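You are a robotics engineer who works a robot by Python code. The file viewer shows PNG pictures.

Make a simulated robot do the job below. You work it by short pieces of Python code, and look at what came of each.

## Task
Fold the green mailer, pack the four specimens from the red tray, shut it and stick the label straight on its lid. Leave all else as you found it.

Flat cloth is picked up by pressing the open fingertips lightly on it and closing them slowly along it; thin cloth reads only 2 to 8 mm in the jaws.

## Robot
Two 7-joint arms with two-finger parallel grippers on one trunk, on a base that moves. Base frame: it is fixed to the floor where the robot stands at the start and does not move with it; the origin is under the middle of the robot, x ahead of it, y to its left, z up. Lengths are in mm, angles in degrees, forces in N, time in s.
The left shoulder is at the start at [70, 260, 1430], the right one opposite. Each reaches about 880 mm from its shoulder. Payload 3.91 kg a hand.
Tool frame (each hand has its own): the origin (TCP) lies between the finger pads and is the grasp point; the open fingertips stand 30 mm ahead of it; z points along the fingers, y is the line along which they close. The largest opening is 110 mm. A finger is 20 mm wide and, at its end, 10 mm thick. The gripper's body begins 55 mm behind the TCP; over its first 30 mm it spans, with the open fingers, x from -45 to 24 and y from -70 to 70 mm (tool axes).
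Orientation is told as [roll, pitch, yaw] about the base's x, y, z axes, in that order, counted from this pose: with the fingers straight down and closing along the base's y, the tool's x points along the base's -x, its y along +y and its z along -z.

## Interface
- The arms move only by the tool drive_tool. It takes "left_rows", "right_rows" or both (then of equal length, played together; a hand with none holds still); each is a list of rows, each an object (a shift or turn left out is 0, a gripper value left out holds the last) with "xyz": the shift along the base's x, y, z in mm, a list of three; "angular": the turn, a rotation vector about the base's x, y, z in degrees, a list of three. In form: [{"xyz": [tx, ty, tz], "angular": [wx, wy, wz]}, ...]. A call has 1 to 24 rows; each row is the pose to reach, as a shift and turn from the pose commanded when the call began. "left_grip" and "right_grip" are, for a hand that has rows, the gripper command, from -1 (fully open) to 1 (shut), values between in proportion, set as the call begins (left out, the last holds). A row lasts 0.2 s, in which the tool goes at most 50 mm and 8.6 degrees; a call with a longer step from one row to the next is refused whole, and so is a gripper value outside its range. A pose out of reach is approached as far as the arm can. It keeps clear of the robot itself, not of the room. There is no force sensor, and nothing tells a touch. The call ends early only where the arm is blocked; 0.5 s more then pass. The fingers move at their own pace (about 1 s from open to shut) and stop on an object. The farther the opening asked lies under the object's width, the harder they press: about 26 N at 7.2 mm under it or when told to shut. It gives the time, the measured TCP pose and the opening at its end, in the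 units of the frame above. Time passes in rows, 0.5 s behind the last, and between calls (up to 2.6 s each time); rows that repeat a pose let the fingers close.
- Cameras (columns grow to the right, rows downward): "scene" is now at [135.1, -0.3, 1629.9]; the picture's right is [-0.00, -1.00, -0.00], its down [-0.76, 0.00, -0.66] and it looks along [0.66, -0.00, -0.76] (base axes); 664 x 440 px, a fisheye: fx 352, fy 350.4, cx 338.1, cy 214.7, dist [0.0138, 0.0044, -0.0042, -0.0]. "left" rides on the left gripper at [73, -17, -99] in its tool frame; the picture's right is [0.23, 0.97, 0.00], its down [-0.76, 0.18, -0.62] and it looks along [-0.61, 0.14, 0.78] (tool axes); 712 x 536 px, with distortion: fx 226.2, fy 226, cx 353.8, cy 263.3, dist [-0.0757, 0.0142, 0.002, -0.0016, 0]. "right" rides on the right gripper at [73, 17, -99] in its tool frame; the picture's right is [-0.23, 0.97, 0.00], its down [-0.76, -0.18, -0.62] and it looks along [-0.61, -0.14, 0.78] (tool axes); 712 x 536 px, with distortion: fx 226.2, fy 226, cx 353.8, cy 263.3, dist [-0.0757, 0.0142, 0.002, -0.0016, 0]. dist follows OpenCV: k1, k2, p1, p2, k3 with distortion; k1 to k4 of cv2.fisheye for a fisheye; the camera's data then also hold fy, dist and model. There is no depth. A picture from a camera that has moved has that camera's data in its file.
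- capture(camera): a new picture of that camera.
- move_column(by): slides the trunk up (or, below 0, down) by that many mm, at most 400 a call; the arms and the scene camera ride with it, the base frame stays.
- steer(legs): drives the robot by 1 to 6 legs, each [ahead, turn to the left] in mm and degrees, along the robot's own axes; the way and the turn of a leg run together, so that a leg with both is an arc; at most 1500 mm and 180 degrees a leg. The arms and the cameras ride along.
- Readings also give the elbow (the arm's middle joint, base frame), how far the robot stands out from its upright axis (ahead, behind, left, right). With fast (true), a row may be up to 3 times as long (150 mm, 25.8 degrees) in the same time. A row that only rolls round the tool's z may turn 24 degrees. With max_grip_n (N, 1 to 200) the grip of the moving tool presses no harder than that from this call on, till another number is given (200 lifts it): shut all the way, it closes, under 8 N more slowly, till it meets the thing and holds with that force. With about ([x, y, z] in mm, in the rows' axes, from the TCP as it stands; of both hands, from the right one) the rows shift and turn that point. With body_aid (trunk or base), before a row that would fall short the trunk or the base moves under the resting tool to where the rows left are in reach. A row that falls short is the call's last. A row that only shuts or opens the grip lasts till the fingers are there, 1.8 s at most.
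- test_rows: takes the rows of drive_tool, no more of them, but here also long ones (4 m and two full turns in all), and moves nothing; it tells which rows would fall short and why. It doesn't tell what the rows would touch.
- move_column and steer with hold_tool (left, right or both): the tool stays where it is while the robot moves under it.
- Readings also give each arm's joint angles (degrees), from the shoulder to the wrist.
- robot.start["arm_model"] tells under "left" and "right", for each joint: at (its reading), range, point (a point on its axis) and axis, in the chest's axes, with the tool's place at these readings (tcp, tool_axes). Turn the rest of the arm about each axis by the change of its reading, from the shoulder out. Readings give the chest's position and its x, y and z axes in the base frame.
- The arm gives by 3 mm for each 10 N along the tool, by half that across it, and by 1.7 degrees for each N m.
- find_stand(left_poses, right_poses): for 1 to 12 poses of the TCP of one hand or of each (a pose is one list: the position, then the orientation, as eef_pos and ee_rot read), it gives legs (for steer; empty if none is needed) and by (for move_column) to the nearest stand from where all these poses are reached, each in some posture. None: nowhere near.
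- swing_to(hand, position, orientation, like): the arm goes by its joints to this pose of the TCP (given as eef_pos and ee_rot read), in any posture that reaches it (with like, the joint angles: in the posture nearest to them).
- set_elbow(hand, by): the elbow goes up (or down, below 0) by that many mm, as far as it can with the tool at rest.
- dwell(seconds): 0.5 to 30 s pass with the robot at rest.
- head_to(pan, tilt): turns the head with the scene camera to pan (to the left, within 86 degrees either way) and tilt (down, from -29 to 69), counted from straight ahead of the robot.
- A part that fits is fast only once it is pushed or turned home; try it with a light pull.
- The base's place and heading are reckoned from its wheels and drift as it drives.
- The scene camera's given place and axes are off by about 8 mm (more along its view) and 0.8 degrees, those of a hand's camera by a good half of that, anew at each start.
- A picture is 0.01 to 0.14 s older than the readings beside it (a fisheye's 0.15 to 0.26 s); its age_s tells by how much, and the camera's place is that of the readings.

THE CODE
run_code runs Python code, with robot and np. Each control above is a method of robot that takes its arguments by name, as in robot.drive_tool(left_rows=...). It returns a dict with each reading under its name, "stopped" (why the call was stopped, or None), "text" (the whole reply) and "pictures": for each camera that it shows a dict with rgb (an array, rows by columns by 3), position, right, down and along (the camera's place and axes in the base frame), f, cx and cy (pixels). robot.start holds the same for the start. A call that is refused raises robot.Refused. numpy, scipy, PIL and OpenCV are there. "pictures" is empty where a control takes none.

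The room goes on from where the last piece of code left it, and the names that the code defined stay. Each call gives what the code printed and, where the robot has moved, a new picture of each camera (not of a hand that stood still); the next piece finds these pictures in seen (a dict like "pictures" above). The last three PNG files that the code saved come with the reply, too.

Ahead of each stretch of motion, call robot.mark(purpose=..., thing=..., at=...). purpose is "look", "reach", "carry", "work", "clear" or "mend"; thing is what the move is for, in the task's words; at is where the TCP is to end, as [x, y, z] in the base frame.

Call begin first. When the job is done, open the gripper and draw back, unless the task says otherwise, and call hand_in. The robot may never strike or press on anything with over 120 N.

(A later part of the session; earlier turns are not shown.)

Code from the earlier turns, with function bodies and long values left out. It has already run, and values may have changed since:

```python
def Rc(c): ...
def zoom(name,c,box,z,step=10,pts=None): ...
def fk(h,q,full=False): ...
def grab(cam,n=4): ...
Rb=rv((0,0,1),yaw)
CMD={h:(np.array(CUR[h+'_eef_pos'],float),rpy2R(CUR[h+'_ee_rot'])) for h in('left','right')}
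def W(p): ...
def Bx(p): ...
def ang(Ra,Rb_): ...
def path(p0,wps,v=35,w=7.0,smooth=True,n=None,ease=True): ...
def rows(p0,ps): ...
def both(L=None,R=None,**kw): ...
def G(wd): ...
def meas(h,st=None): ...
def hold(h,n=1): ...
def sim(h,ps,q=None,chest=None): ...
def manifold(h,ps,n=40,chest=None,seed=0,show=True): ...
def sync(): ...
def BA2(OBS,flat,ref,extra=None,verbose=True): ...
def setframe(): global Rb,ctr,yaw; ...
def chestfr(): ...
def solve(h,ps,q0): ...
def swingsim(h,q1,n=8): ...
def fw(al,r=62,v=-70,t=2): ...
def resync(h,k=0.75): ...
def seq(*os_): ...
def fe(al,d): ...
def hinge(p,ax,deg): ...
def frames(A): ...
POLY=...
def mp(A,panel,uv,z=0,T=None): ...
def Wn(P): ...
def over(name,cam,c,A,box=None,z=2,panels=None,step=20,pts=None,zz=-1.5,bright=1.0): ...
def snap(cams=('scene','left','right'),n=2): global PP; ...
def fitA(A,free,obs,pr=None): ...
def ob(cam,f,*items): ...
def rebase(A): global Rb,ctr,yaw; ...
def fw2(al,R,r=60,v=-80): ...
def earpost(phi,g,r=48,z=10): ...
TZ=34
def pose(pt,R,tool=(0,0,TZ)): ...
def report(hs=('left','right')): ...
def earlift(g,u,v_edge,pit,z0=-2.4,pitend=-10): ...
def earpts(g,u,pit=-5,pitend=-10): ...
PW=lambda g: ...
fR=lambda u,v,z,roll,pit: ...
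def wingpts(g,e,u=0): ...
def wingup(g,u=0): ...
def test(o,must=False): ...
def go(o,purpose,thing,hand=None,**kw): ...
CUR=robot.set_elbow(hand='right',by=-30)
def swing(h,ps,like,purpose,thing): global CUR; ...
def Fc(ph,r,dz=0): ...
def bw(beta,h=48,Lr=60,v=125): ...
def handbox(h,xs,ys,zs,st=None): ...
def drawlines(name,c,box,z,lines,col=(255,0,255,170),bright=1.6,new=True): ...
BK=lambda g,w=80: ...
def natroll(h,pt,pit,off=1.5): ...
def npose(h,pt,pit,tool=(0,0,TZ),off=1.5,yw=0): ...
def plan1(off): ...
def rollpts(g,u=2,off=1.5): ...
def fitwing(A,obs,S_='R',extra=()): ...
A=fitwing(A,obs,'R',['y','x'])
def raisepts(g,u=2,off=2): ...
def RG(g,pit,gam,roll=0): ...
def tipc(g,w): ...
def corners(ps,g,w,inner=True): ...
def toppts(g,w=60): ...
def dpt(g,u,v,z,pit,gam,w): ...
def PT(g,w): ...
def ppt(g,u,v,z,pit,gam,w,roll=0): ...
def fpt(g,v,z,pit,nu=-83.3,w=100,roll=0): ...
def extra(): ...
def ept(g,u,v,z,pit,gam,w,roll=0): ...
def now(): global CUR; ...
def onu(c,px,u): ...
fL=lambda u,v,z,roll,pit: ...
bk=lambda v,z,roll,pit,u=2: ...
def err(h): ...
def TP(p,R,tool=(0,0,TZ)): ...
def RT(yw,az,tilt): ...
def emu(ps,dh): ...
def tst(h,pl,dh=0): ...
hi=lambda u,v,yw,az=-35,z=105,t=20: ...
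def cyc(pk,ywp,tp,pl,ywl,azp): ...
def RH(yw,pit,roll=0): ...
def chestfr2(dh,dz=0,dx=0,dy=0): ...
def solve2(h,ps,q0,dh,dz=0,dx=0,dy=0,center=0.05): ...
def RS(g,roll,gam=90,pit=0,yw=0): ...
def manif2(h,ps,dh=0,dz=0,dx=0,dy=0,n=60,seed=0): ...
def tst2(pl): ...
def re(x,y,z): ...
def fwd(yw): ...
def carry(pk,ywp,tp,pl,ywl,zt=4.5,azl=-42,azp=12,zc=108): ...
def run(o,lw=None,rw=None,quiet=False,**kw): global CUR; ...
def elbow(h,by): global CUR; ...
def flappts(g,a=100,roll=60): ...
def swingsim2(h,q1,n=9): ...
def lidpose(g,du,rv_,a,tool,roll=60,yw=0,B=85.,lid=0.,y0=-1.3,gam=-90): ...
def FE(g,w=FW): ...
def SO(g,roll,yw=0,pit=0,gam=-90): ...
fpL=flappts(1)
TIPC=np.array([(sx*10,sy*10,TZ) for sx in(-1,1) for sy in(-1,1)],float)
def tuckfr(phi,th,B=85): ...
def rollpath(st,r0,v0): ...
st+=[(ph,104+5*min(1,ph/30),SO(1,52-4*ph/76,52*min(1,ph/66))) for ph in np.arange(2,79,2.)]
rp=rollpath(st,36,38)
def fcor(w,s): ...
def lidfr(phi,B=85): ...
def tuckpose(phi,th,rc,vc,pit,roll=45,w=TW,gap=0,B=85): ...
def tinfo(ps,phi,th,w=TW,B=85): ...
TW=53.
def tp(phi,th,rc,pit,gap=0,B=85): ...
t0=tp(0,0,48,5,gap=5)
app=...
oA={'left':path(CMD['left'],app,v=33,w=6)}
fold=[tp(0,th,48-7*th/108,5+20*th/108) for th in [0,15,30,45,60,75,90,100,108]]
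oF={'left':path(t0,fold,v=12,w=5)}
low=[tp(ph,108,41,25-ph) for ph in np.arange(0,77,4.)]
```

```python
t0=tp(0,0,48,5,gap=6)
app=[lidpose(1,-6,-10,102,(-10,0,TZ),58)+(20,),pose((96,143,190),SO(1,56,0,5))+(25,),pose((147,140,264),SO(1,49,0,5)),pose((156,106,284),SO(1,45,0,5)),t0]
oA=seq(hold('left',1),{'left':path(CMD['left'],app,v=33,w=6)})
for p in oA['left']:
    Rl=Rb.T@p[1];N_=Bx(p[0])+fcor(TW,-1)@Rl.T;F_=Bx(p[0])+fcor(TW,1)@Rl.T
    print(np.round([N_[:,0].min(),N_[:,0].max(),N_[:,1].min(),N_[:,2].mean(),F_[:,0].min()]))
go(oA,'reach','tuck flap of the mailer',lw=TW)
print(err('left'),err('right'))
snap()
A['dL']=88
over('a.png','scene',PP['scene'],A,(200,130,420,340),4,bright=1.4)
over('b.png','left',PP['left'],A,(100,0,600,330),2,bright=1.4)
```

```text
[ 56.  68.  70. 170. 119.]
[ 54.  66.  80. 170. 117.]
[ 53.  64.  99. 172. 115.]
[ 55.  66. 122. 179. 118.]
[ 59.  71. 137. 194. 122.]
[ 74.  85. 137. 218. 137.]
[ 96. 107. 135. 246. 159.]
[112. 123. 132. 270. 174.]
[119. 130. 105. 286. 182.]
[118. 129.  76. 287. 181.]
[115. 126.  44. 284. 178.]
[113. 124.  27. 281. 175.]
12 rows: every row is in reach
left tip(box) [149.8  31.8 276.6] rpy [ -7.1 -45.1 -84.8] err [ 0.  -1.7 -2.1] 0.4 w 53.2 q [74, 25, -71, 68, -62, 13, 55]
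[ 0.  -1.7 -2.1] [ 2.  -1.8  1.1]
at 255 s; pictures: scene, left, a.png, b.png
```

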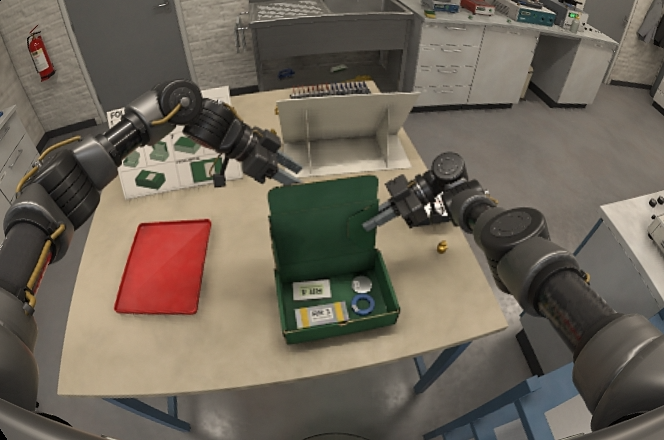

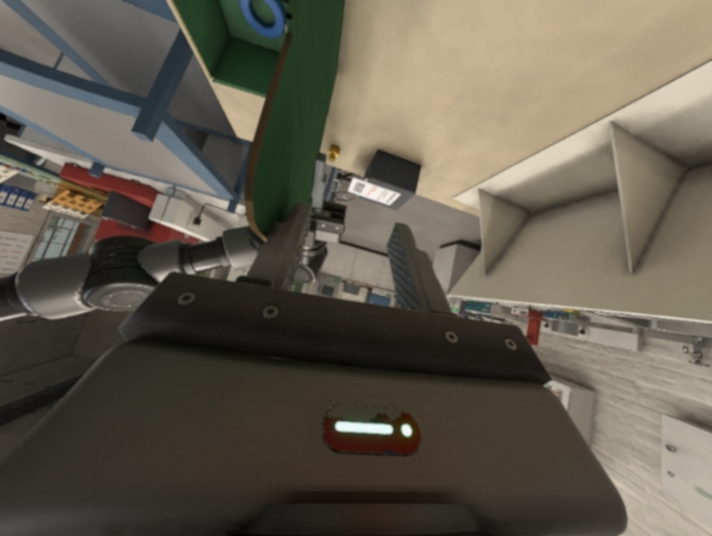

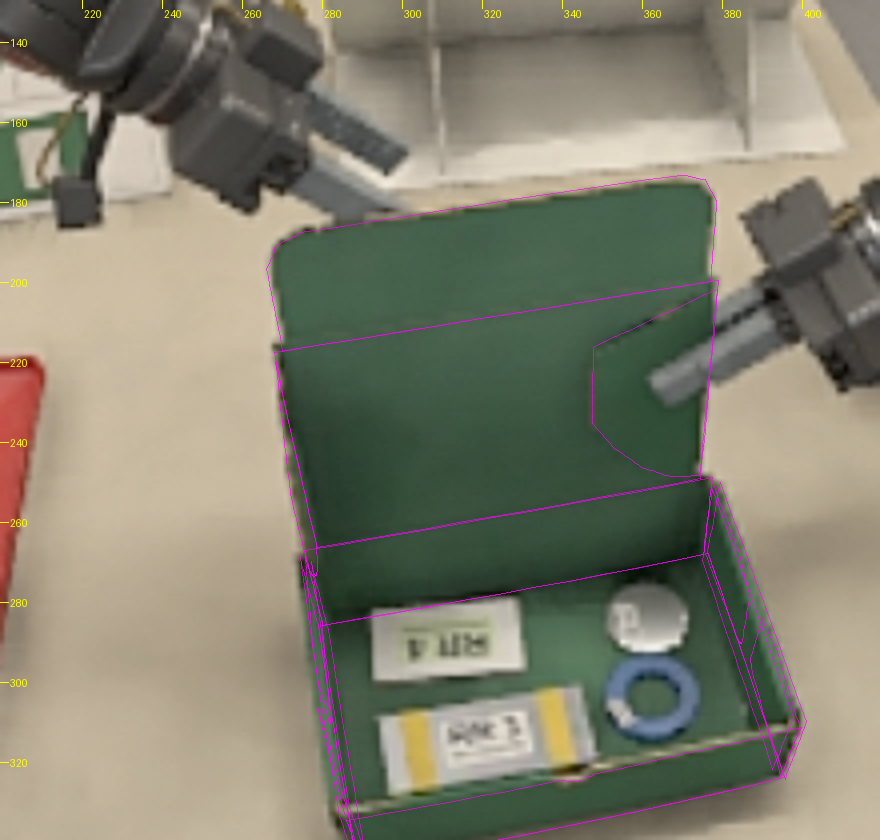

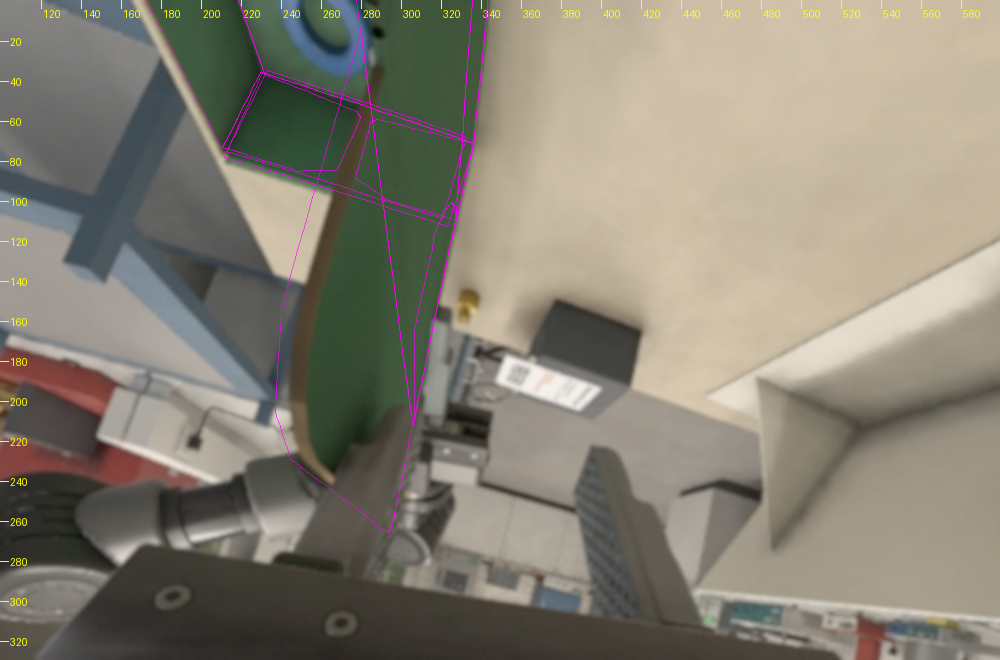

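```python
PL2=PP['left']
oF={'left':path(CMD['left'],fold,v=12,w=5)}
go(oF,'work','tuck flap of the mailer')
print(err('left'),err('right'))
snap()
A['tuck']=108
over('a.png','scene',PP['scene'],A,(200,130,420,340),4,bright=1.4)
over('b.png','left',PP['left'],A,(100,0,600,330),2,bright=1.4)
over('c.png','right',PP['right'],A,(100,0,600,330),2,bright=1.4)
```

```text
9 rows: every row is in reach
left tip(box) [ 91.4  31.8 224.1] rpy [-33.6 -40.4 -66.8] err [ 3.3 -1.6  2. ] 0.6 w 53.3 q [69, 22, -72, 59, -68, 25, 58]
[ 3.3 -1.6  2. ] [-0.8 -1.   0.1]
at 257 s; pictures: scene, left, a.png, b.png, c.png
```

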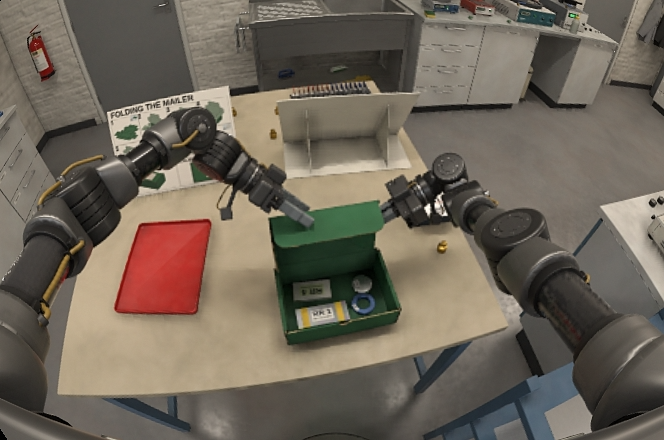

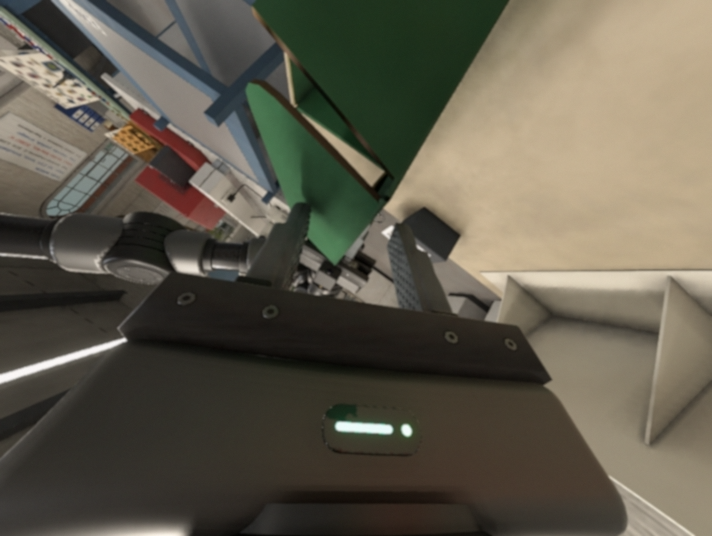

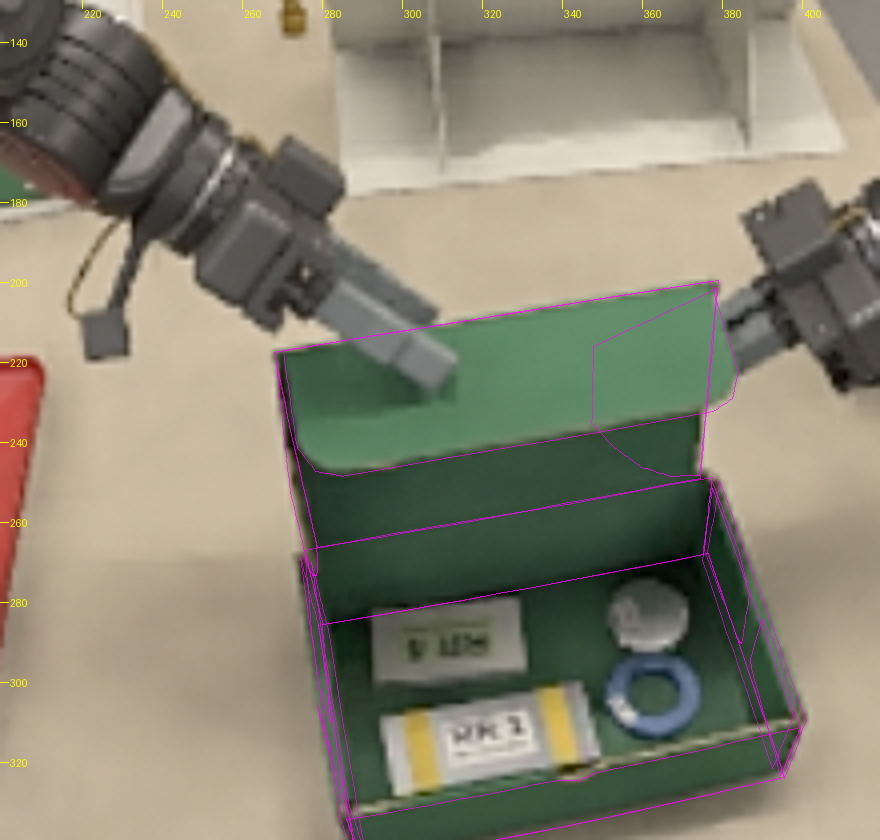

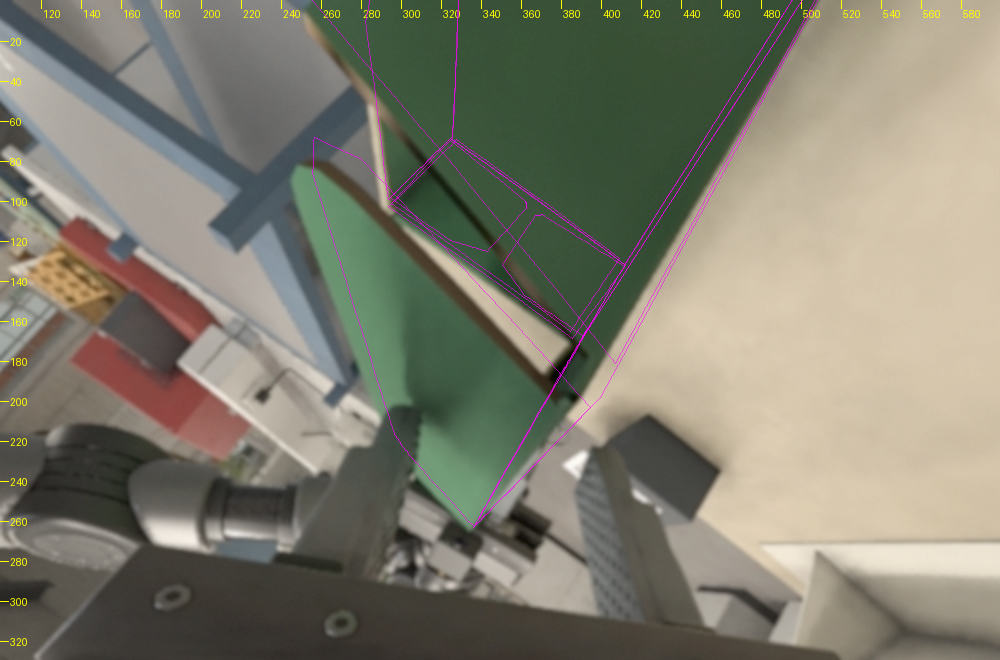

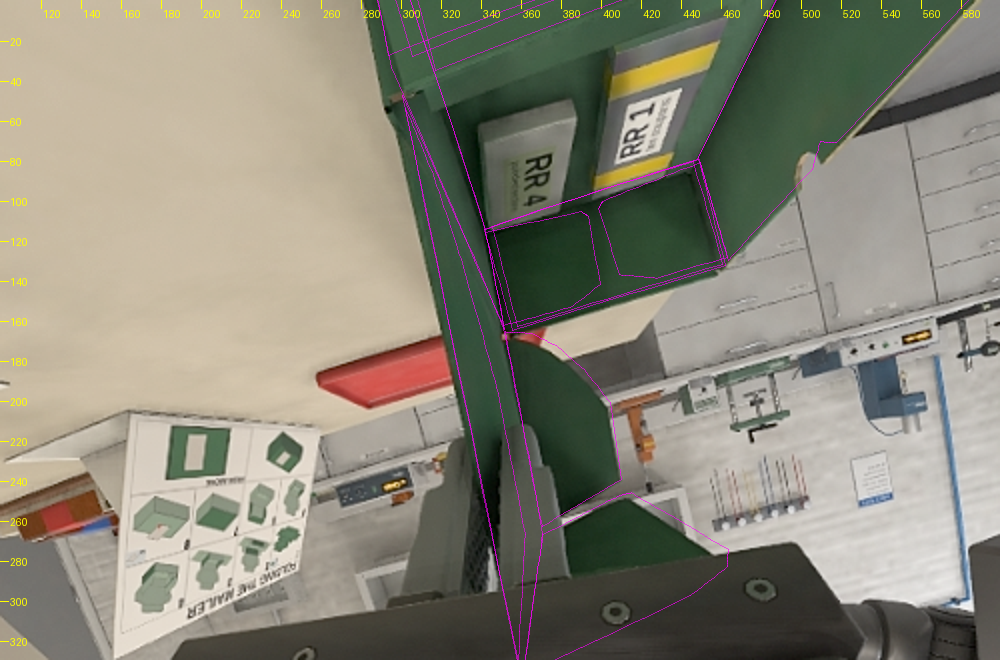

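```python
over('a.png','scene',PP['scene'],A,(350,230,420,340),9,bright=1.6,panels=['sR','oR','F'],step=10)
over('b.png','right',PP['right'],A,(270,0,420,110),7,bright=1.8,panels=['sR','oR','B'],step=10)
zoom('c.png',PP['scene'],(260,230,420,350),7,10)
```

```text
at 257 s; pictures: a.png, b.png, c.png
```

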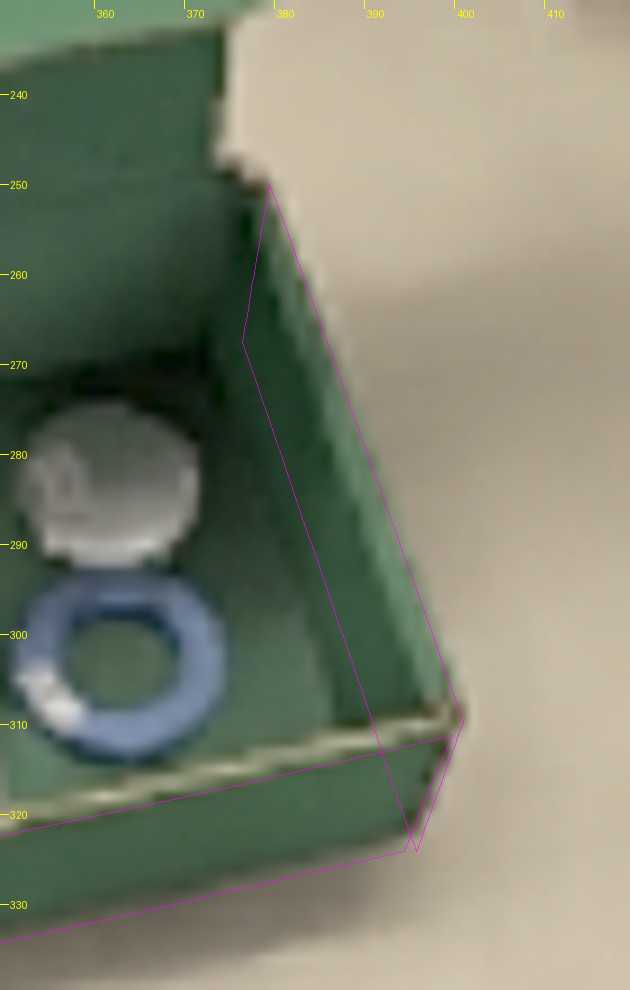

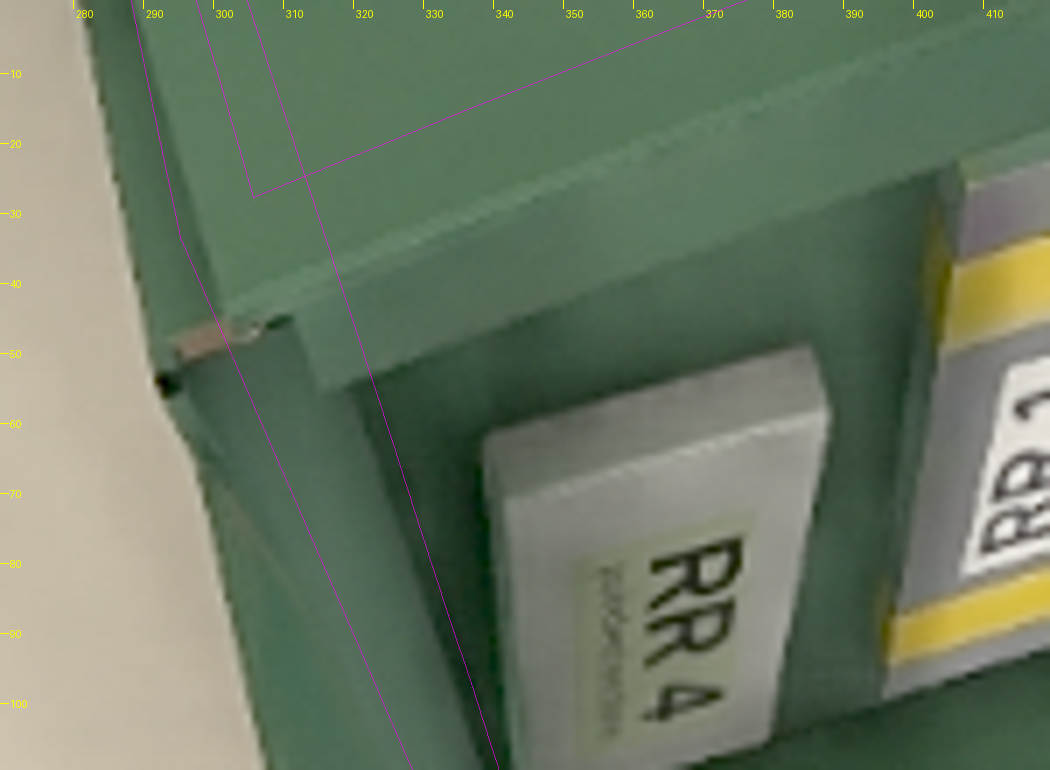

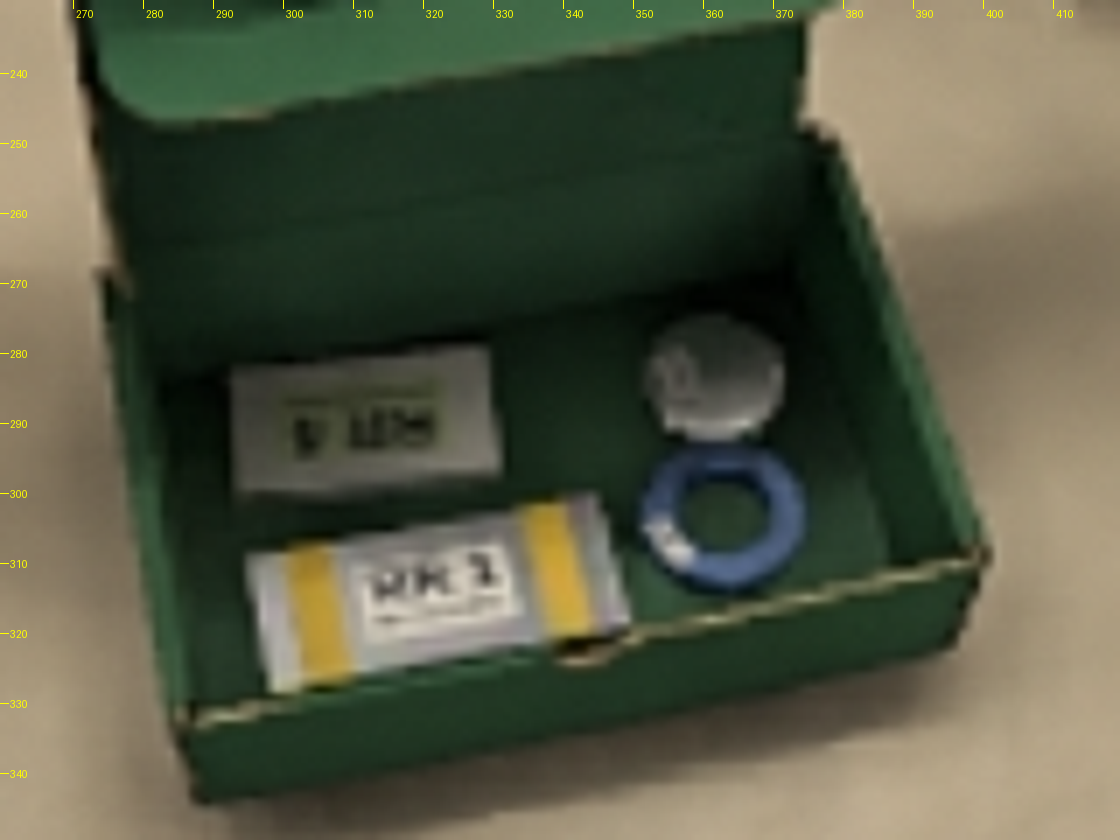

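```python
RHD=SO(-1,25)
def hd(z,v=-123.,u=-5): return pose((u,v,z),RHD,(-10,0,TZ))
wp=[lidpose(-1,-6,-10,102,(-10,0,TZ),58)+(20,),pose((88,-146,178),SO(-1,54))+(25,),pose((35,-150,130),SO(-1,36)),hd(100,-128,0),hd(87)]
oR=seq(hold('right',1),{'right':path(CMD['right'],wp,v=30,w=6)})
for p in oR['right']:
    Rl=Rb.T@p[1];N_=Bx(p[0])+fcor(53,1)@Rl.T;F_=Bx(p[0])+fcor(53,-1)@Rl.T;b=Bx(p[0])+Rl@np.array([-45,0,-55])
    print(np.round([N_[:,0].min(),N_[:,0].max(),N_[:,1].max(),N_[:,2].min(),F_[:,0].min(),F_[:,0].max()]),np.round(b))
sim('right',oR['right']);test(oR)
```

```text
[ 56.  68. -73. 161. 119. 130.] [ 101. -132.  251.]
[ 55.  67. -81. 161. 118. 130.] [ 100. -140.  251.]
[  54.   65. -100.  163.  116.  128.] [  98. -158.  254.]
[  52.   63. -125.  167.  115.  126.] [  93. -180.  261.]
[  51.   61. -140.  169.  114.  124.] [  87. -190.  267.]
[  39.   49. -141.  159.  102.  112.] [  75. -183.  260.]
[  19.   29. -141.  142.   82.   92.] [  55. -174.  245.]
[  -1.    9. -142.  124.   62.   72.] [  35. -166.  229.]
[ -21.  -11. -137.  109.   42.   52.] [  16. -152.  214.]
[ -37.  -27. -128.   91.   26.   36.] [  -0. -134.  195.]
[ -41.  -31. -123.   79.   22.   32.] [  -5. -129.  182.]
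right end q [  50.  -10.   64.   28.  -84. -115.  -13.] min margin 0 max err 74.5
11 rows: right hand would fall short: row 8, 9, 10, 11 (row 8: joint 5, 6 at its end (1 is at the shoulder); short by 23.0 mm and 5.0 degrees; another posture of the arm reaches the last pose; with body_aid the robot looks for a place from which the rows are in reach)
at 257 s; pictures: scene
```

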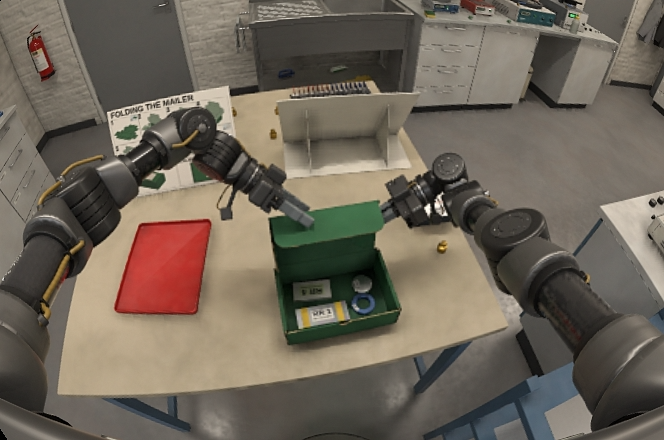

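```python
for roll in (25,35):
    print(roll);manif2('right',pose((-5,-123,82),SO(-1,roll),(-10,0,TZ)))
q0=np.array(CUR['right_joint angles'])
for roll in (25,35,45):
  for pit in (0,-15,-30):
    for yw in (0,30):
        R=SO(-1,roll,yw,pit)
        wp=[lidpose(-1,-6,-10,102,(-10,0,TZ),58)+(20,),pose((88,-146,178),SO(-1,54))+(25,),pose((0,-128,100),R,(-10,0,TZ)),pose((-5,-123,80),R,(-10,0,TZ))]
        o={'right':path(CMD['right'],wp,v=30,w=6)};print(roll,pit,yw,end=' ');sim('right',o['right'])
```

```text
25
     [26, -18, 19, 79, -2, -110, -109] mg 5 elbow [ 644. -259. 1117.]
     [54, 21, -59, 64, -79, -13, 16] mg 5 elbow [ 718. -494. 1228.]
     [65, 25, -87, 70, -62, 4, 28] mg 22 elbow [ 738. -515. 1281.]
     [77, 23, -115, 75, -42, 15, 42] mg 32 elbow [ 761. -513. 1338.]
35
     [52, 22, -55, 57, -78, -4, 7] mg 6 elbow [ 710. -498. 1220.]
     [61, 26, -83, 65, -61, 13, 20] mg 23 elbow [ 724. -523. 1265.]
     [76, 25, -119, 72, -30, 26, 42] mg 28 elbow [ 752. -525. 1331.]
25 0 0 right end q [  40.  -22.   58.   64.  -79. -115.  -57.] min margin 0 max err 57.1
25 0 30 right end q [  52.  -10.   21.   19.  -84. -115.  116.] min margin 0 max err 136.5
25 -15 0 right end q [  49.  -10.   58.   27.  -84. -115.   18.] min margin 0 max err 110.5
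25 -15 30 right end q [ 20. -23.  48.  97. -46. -93. -73.] min margin 0 max err 147.2
25 -30 0 right end q [ 31. -23.  68.  93. -69. -97. -98.] min margin 0 max err 165.3
25 -30 30 right end q [ 41. -23.  99. 100. -84. -90. -79.] min margin 0 max err 212.7
35 0 0 right end q [  42.  -20.   67.   59.  -72. -115.  -67.] min margin 0 max err 53.2
35 0 30 right end q [  50.   -7.   47.   20.  -84. -115.   84.] min margin 0 max err 124.0
35 -15 0 right end q [  43.  -23.   80.   69.  -84. -115.  -77.] min margin 0 max err 74.7
35 -15 30 right end q [  43.  -23.   95.   88.  -84. -103.  -69.] min margin 0 max err 141.6
35 -30 0 right end q [  48.  -11.   89.   33.  -84. -115.  -15.] min margin 0 max err 120.0
35 -30 30 right end q [ 52. -23. 122.  88. -84. -99. -96.] min margin 0 max err 111.7
45 0 0 right end q [  46.  -11.   80.   38.  -84. -115.  -56.] min margin 0 max err 28.2
45 0 30 right end q [  47.   -6.   85.   25.  -84. -115.   24.] min margin 0 max err 96.4
45 -15 0 right end q [  44.  -22.   85.   63.  -72. -115.  -90.] min margin 0 max err 69.0
45 -15 30 right end q [  47.   -9.   92.   29.  -84. -115.   30.] min margin 0 max err 135.0
45 -30 0 right end q [  48.  -23.  102.   67.  -82. -115. -103.] min margin 0 max err 72.4
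45 -30 30 right end q [  54.  -23.  129.   79.  -75. -107. -111.] min margin 0 max err 56.6
at 257 s; pictures: none, as the robot has not moved
```

```python
ret=[lidpose(-1,-6,-10,102,(-10,0,TZ),58)+(20,),pose((92,-152,182),SO(-1,58,0,5))]
o={'right':path(CMD['right'],ret,v=30,w=6)};q1=sim('right',o['right']);test(o)
ch,Ra=chestfr2(0,0,0,0)
def jpath(h,qa,qb,n=10):
    for t in np.linspace(0,1,n+1):
        q=qa+(qb-qa)*t;pp,RR,pts,axs=fk(h,q,True);p=ch+Ra@pp;R=Ra@RR
        print(round(t,1),'tip',np.round(Bx(p+R@[0,0,TZ])),'dir',np.round(Rb.T@R[:,2],2),'cam',np.round(Bx(p+R@[73,17,-99])),'wrist',np.round(Bx(ch+Ra@pts[5])),'elb',np.round(ch+Ra@pts[3]))
for like in ([65,25,-87,70,-62,4,28],[54,21,-59,64,-79,-13,16]):
    q2,e,mg,el=solve2('right',pose((-5,-140,115),SO(-1,28),(-10,0,TZ)),like,0,center=0.0);print(q2.round(),e,mg)
    jpath('right',q1,q2)
```

```text
right end q [  61.    1.   61.   13.  -33. -102.  -85.] min margin 11 max err 0.0
5 rows: every row is in reach
[ 67.  29. -85.  73. -64.   7.  28.] 0.0 20
0.0 tip [  92. -152.  182.] dir [-0.1  0.8 -0.5] cam [  76. -303.  192.] wrist [ 102. -342.  300.] elb [ 767. -421. 1258.]
0.1 tip [ 134. -230.  172.] dir [ 0.1  0.7 -0.8] cam [  84. -365.  223.] wrist [ 103. -376.  339.] elb [ 768. -435. 1268.]
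0.2 tip [ 175. -301.  190.] dir [ 0.3  0.4 -0.8] cam [  96. -408.  265.] wrist [ 105. -394.  381.] elb [ 768. -448. 1277.]
0.3 tip [ 214. -348.  230.] dir [ 0.5  0.2 -0.8] cam [ 112. -429.  308.] wrist [ 108. -395.  421.] elb [ 768. -459. 1285.]
0.4 tip [ 246. -361.  275.] dir [ 0.6  0.1 -0.8] cam [ 129. -429.  345.] wrist [ 109. -381.  451.] elb [ 766. -469. 1291.]
0.5 tip [ 268. -339.  309.] dir [ 0.7  0.1 -0.7] cam [ 145. -409.  368.] wrist [ 109. -355.  466.] elb [ 764. -479. 1295.]
0.6 tip [ 270. -292.  317.] dir [ 0.7  0.1 -0.7] cam [ 153. -374.  369.] wrist [ 105. -324.  464.] elb [ 760. -489. 1297.]
0.7 tip [ 248. -234.  292.] dir [ 0.7  0.3 -0.7] cam [ 145. -334.  346.] wrist [  93. -293.  444.] elb [ 755. -499. 1298.]
0.8 tip [ 194. -183.  240.] dir [ 0.6  0.4 -0.8] cam [ 115. -298.  302.] wrist [  72. -268.  407.] elb [ 748. -511. 1298.]
0.9 tip [ 109. -152.  173.] dir [ 0.3  0.5 -0.8] cam [  59. -277.  246.] wrist [  40. -254.  360.] elb [ 740. -524. 1297.]
1.0 tip [  -5. -149.  110.] dir [ 0.   0.5 -0.9] cam [ -22. -276.  193.] wrist [  -5. -254.  308.] elb [ 730. -538. 1296.]
[ 55.  24. -56.  67. -82.  -9.  17.] 0.0 2
0.0 tip [  92. -152.  182.] dir [-0.1  0.8 -0.5] cam [  76. -303.  192.] wrist [ 102. -342.  300.] elb [ 767. -421. 1258.]
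0.1 tip [ 121. -216.  163.] dir [ 0.1  0.7 -0.7] cam [  78. -355.  208.] wrist [  98. -371.  323.] elb [ 765. -433. 1260.]
0.2 tip [ 149. -273.  165.] dir [ 0.2  0.5 -0.8] cam [  82. -393.  232.] wrist [  94. -387.  349.] elb [ 762. -443. 1261.]
0.3 tip [ 176. -314.  181.] dir [ 0.4  0.3 -0.9] cam [  90. -414.  258.] wrist [  92. -392.  374.] elb [ 759. -453. 1261.]
0.4 tip [ 197. -331.  204.] dir [ 0.5  0.2 -0.8] cam [  99. -419.  281.] wrist [  90. -385.  393.] elb [ 755. -462. 1261.]
0.5 tip [ 210. -323.  223.] dir [ 0.6  0.2 -0.8] cam [ 107. -409.  295.] wrist [  87. -368.  404.] elb [ 751. -470. 1260.]
0.6 tip [ 210. -293.  230.] dir [ 0.6  0.2 -0.8] cam [ 109. -386.  298.] wrist [  81. -345.  405.] elb [ 745. -478. 1257.]
0.7 tip [ 191. -251.  218.] dir [ 0.5  0.3 -0.8] cam [ 101. -354.  286.] wrist [  70. -319.  394.] elb [ 739. -486. 1254.]
0.8 tip [ 149. -207.  190.] dir [ 0.4  0.4 -0.8] cam [  78. -321.  262.] wrist [  53. -293.  373.] elb [ 732. -495. 1250.]
0.9 tip [  83. -170.  151.] dir [ 0.2  0.5 -0.9] cam [  37. -293.  228.] wrist [  28. -270.  343.] elb [ 724. -504. 1245.]
1.0 tip [  -5. -149.  110.] dir [ 0.   0.5 -0.9] cam [ -22. -276.  193.] wrist [  -5. -254.  308.] elb [ 715. -513. 1240.]
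at 257 s; pictures: scene
```

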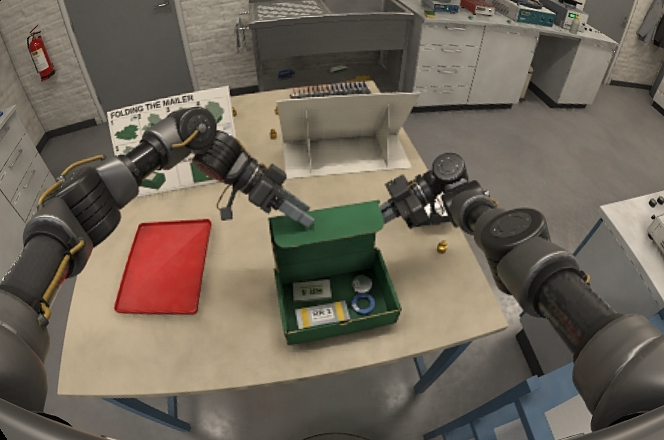

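```python
ret=[lidpose(-1,-6,-10,102,(-10,0,TZ),58)+(20,),pose((92,-165,190),SO(-1,58,0,5))]
oR=seq(hold('right',1),{'right':path(CMD['right'],ret,v=30,w=6)})
go(oR,'clear','right dust flap of the mailer',rw=53)
print(err('left'),err('right'))
snap()
A['dR']=88
over('a.png','scene',PP['scene'],A,(200,130,420,340),4,bright=1.4)
over('b.png','left',PP['left'],A,(100,0,600,330),2,bright=1.4)
over('c.png','right',PP['right'],A,(100,0,600,330),2,bright=1.4)
```

```text
6 rows: every row is in reach
right tip(box) [  91.8 -167.3  189.3] rpy [  9.1 -57.7  82.2] err [-0.2 -2.3 -0.7] 0.2 w 53.1 q [61, 1, 63, 14, -34, -104, -84]
[ 2.4 -2.6  1.2] [-0.2 -2.3 -0.7]
at 260 s; pictures: scene, right, a.png, b.png, c.png
```

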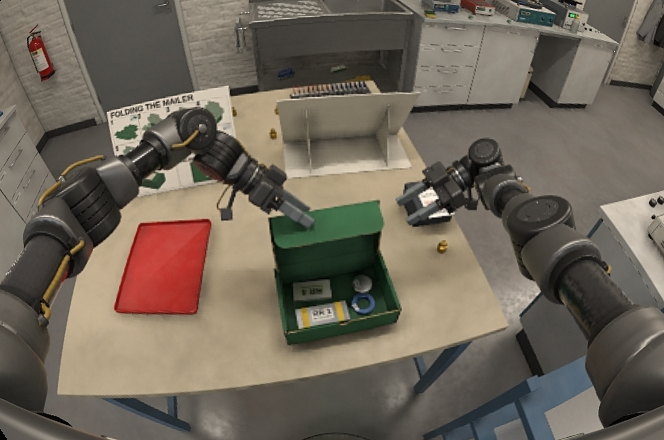

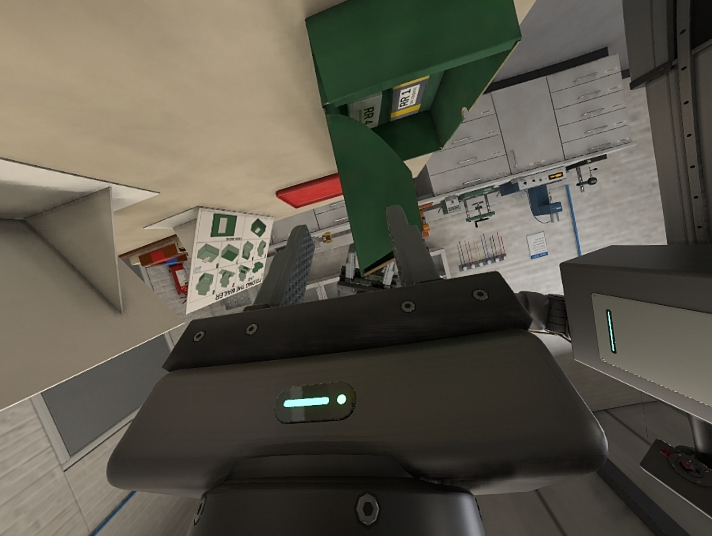

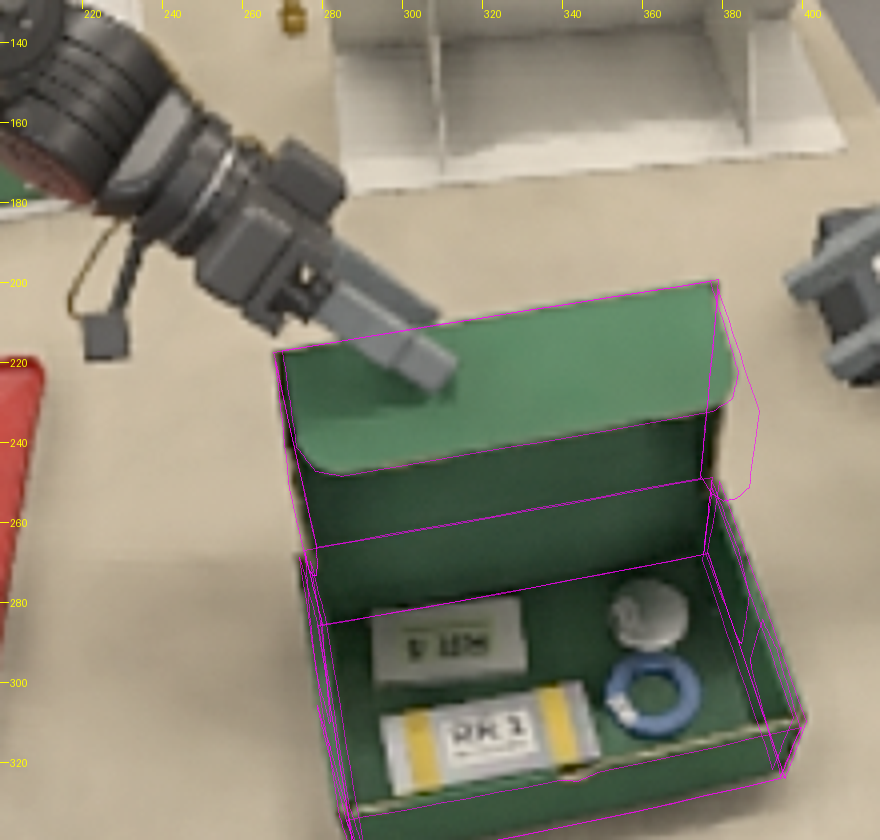

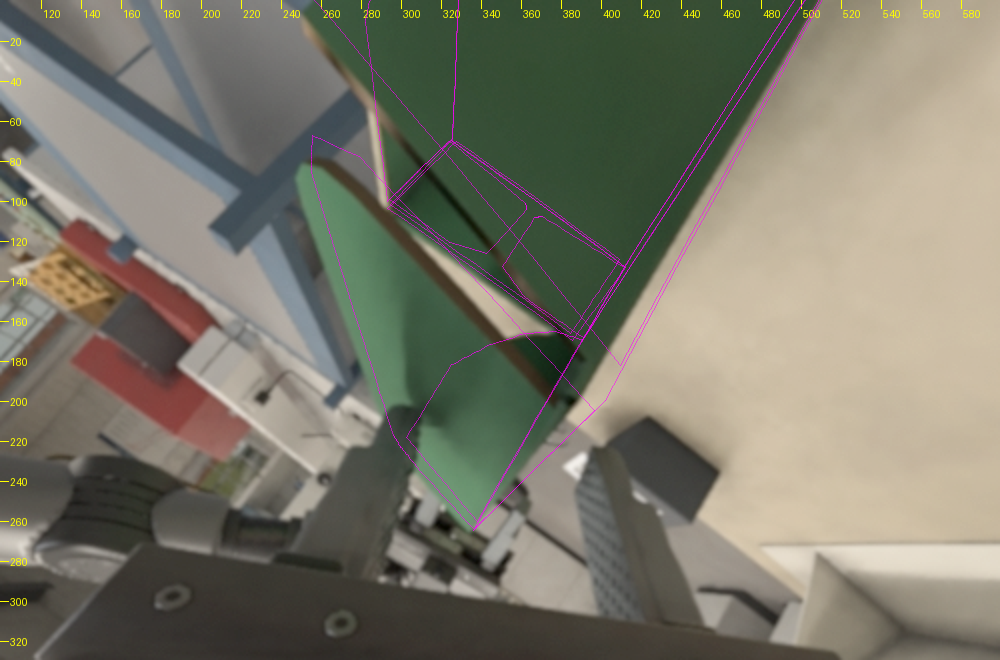

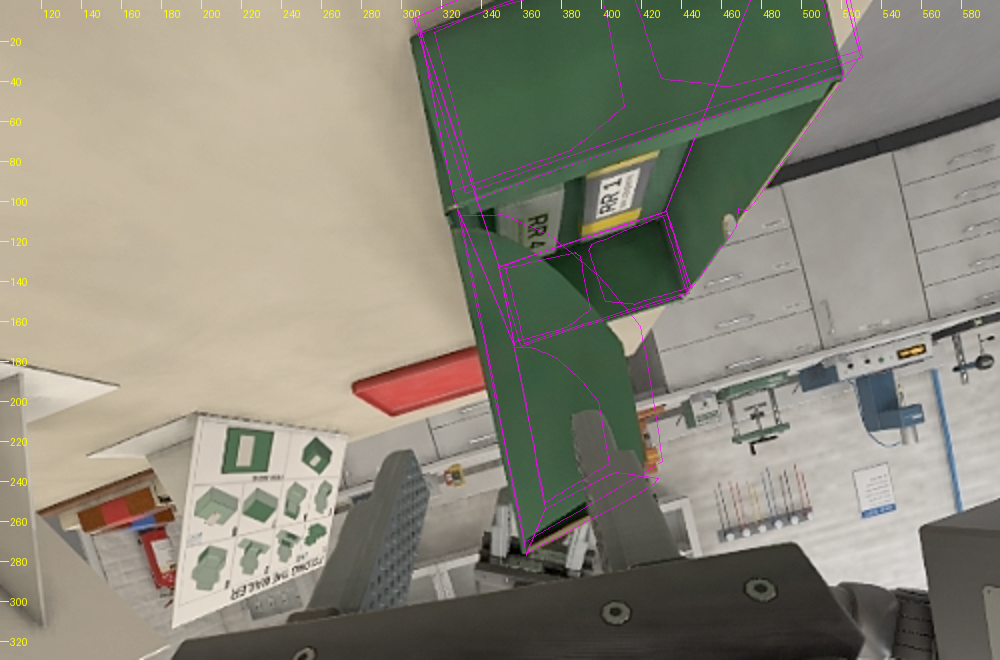

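```python
A['dR']=105
q1=np.array(CUR['right_joint angles'])
def dev(h,qa,qb):
    P=np.array([fk(h,qa+(qb-qa)*t,True)[0] for t in np.linspace(0,1,21)]);a,b=P[0],P[-1]
    s=np.clip((P-a)@(b-a)/((b-a)@(b-a)),0,1);return round(np.linalg.norm(P-(a+s[:,None]*(b-a)),axis=1).max()),round((P@Ra.T)[:,2].min()-min((Ra@a)[2],(Ra@b)[2]))
for pt,roll,pit in (((10,-172,130),28,0),((20,-180,135),35,0),((30,-190,140),35,-10),((50,-200,150),35,-15)):
  for like in ([65,25,-87,70,-62,4,28],[58,23,-70,66,-72,-5,20]):
    q2,e,mg,el=solve2('right',pose(pt,SO(-1,roll,0,pit),(-10,0,TZ)),like,0,center=0.0);print(pt,q2.round(),e,mg,dev('right',q1,q2))
```

```text
(10, -172, 130) [ 70.  29. -86.  68. -66.  12.  24.] 0.0 18 (254, 0)
(10, -172, 130) [ 63.  27. -69.  64. -77.   2.  16.] 0.0 7 (210, 0)
(20, -180, 135) [ 70.  29. -86.  60. -65.  22.  17.] 0.0 19 (242, 0)
(20, -180, 135) [ 64.  26. -69.  54. -77.  11.   8.] 0.0 7 (196, 0)
(30, -190, 140) [ 67.  35. -83.  69. -57.  16.  16.] 0.0 27 (283, 0)
(30, -190, 140) [ 60.  32. -65.  65. -69.   7.   7.] 0.0 15 (240, 0)
(50, -200, 150) [ 67.  35. -83.  68. -54.  15.  13.] 0.0 30 (292, 0)
(50, -200, 150) [ 60.  33. -65.  64. -66.   7.   4.] 0.0 18 (250, 0)
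at 260 s; pictures: none, as the robot has not moved
```

```python
PE=pose((10,-172,130),SO(-1,28,0,0),(-10,0,TZ))
q2,e,mg,el=solve2('right',PE,[61,25,-76,67,-70,0,22],0,center=0.0);print(q2.round(),mg)
ch,Ra=chestfr2(0,0,0,0)
qm=q1+(q2-q1)*0.45;pp,RR,_,_=fk('right',qm,True);PM=(ch+Ra@pp,Ra@RR)
print(dev('right',q1,qm),dev('right',qm,q2),np.round(Bx(PM[0])))
swing('right',PM,qm,'reach','right wall of the mailer, to hold the box')
PD2=grab('right',2);CS2=grab('scene',2)
swing('right',PE,q2,'reach','right wall of the mailer, to hold the box')
oR={'right':path(CMD['right'],[hd(100,-130,0),hd(88)],v=18,w=6)}
go(oR,'reach','right wall of the mailer, to hold the box')
print(err('left'),err('right'))
snap()
over('a.png','scene',PP['scene'],A,(330,220,450,340),8,bright=1.4,step=10)
over('c.png','right',PP['right'],A,(200,80,520,330),3,bright=1.6)
zoom('b.png',PD2,(0,0,712,400),1,50)
```

```text
[ 65.  28. -75.  65. -74.   6.  19.] 10
(48, -5) (72, 0) [ 218. -357.  298.]
swing None
right tip(box) [ 240.5 -351.1  272.8] rpy [-34.1 -20.3  75.1] err [1.1 1.  1.2] 0.2 w 53.1 q [63, 14, 0, 38, -53, -55, -36]
swing None
right tip(box) [  10.8 -181.5  125.6] rpy [  0.  -27.8  90. ] err [ 0.8 -0.5  0.4] 0.2 w 53.1 q [66, 28, -78, 67, -72, 7, 21]
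5 rows: every row is in reach
right tip(box) [  -4.2 -129.3   82.5] rpy [  0.2 -25.1  89.9] err [ 0.9  2.7 -1.3] 0.2 w 53.1 q [62, 24, -79, 70, -68, -1, 26]
[ 3.2 -3.4 -0.9] [ 0.9  2.7 -1.3]
at 266 s; pictures: scene, right, a.png, c.png, b.png
```

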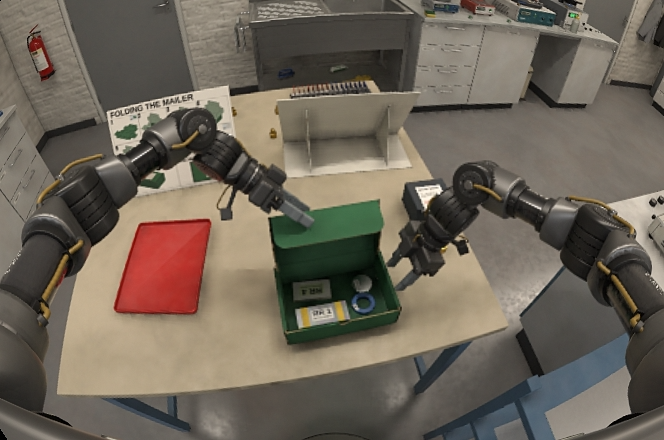

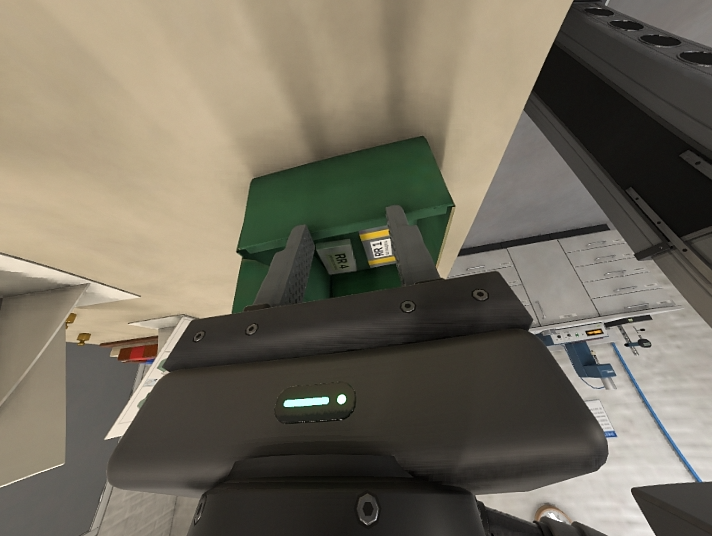

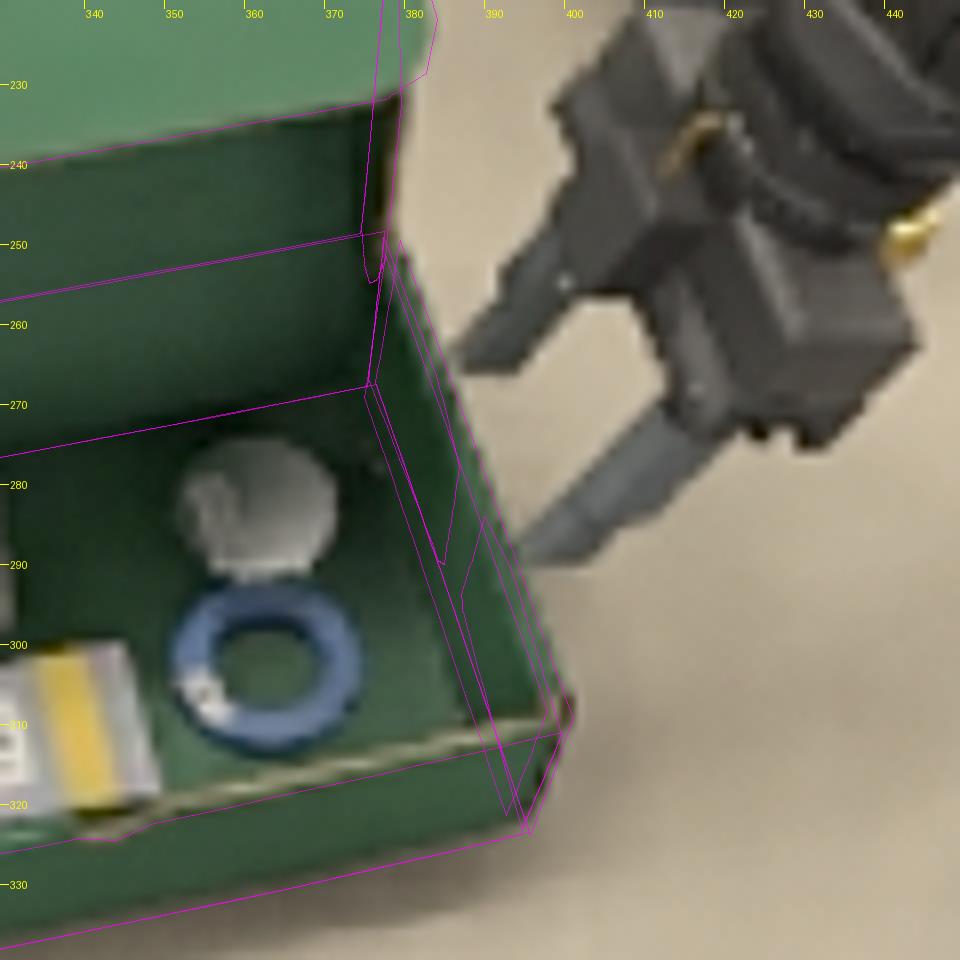

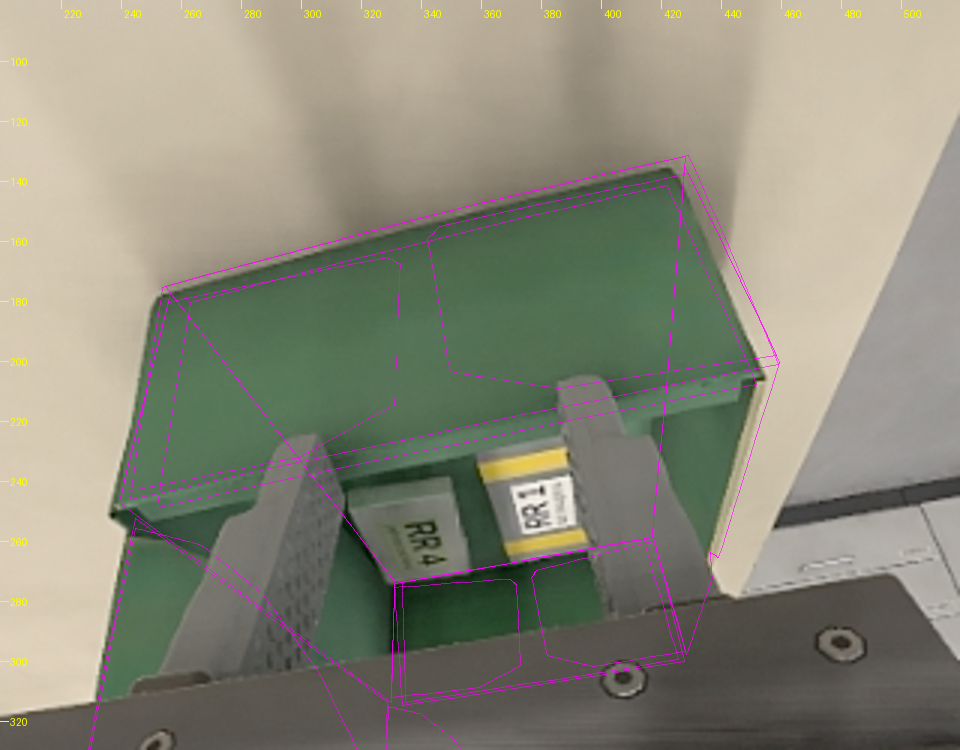

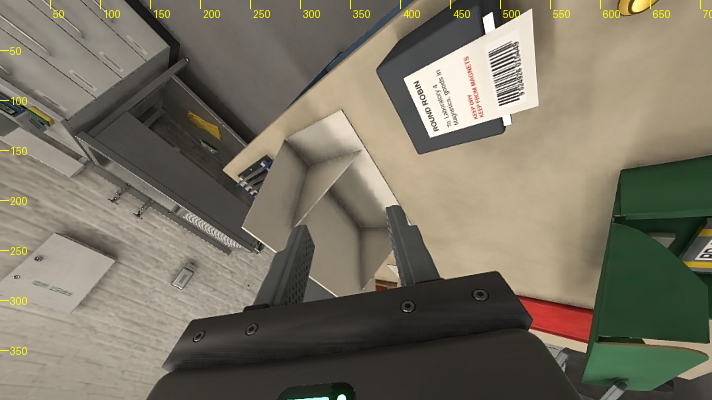

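```python
p,R=meas('right');Rl=Rb.T@R
pts=np.vstack([Bx(p)+fcor(53,s)@Rl.T for s in(-1,1)]+[[(u,v,79) for u in(-60,-36,0,26,60) for v in(-119.8,-128.8)]])
print(np.round(pts[:8]))
over('a.png','scene',PP['scene'],A,(370,245,415,305),16,bright=1.5,step=5,panels=[],pts=pts)
over('c.png','right',PP['right'],A,(260,180,440,280),6,bright=1.8,panels=[],pts=pts,step=10)
```

```text
[[  22. -120.   87.]
 [  32. -120.   87.]
 [  22. -138.   78.]
 [  32. -138.   78.]
 [ -31. -120.   87.]
 [ -41. -120.   87.]
 [ -31. -138.   78.]
 [ -41. -138.   78.]]
at 266 s; pictures: a.png, c.png
```

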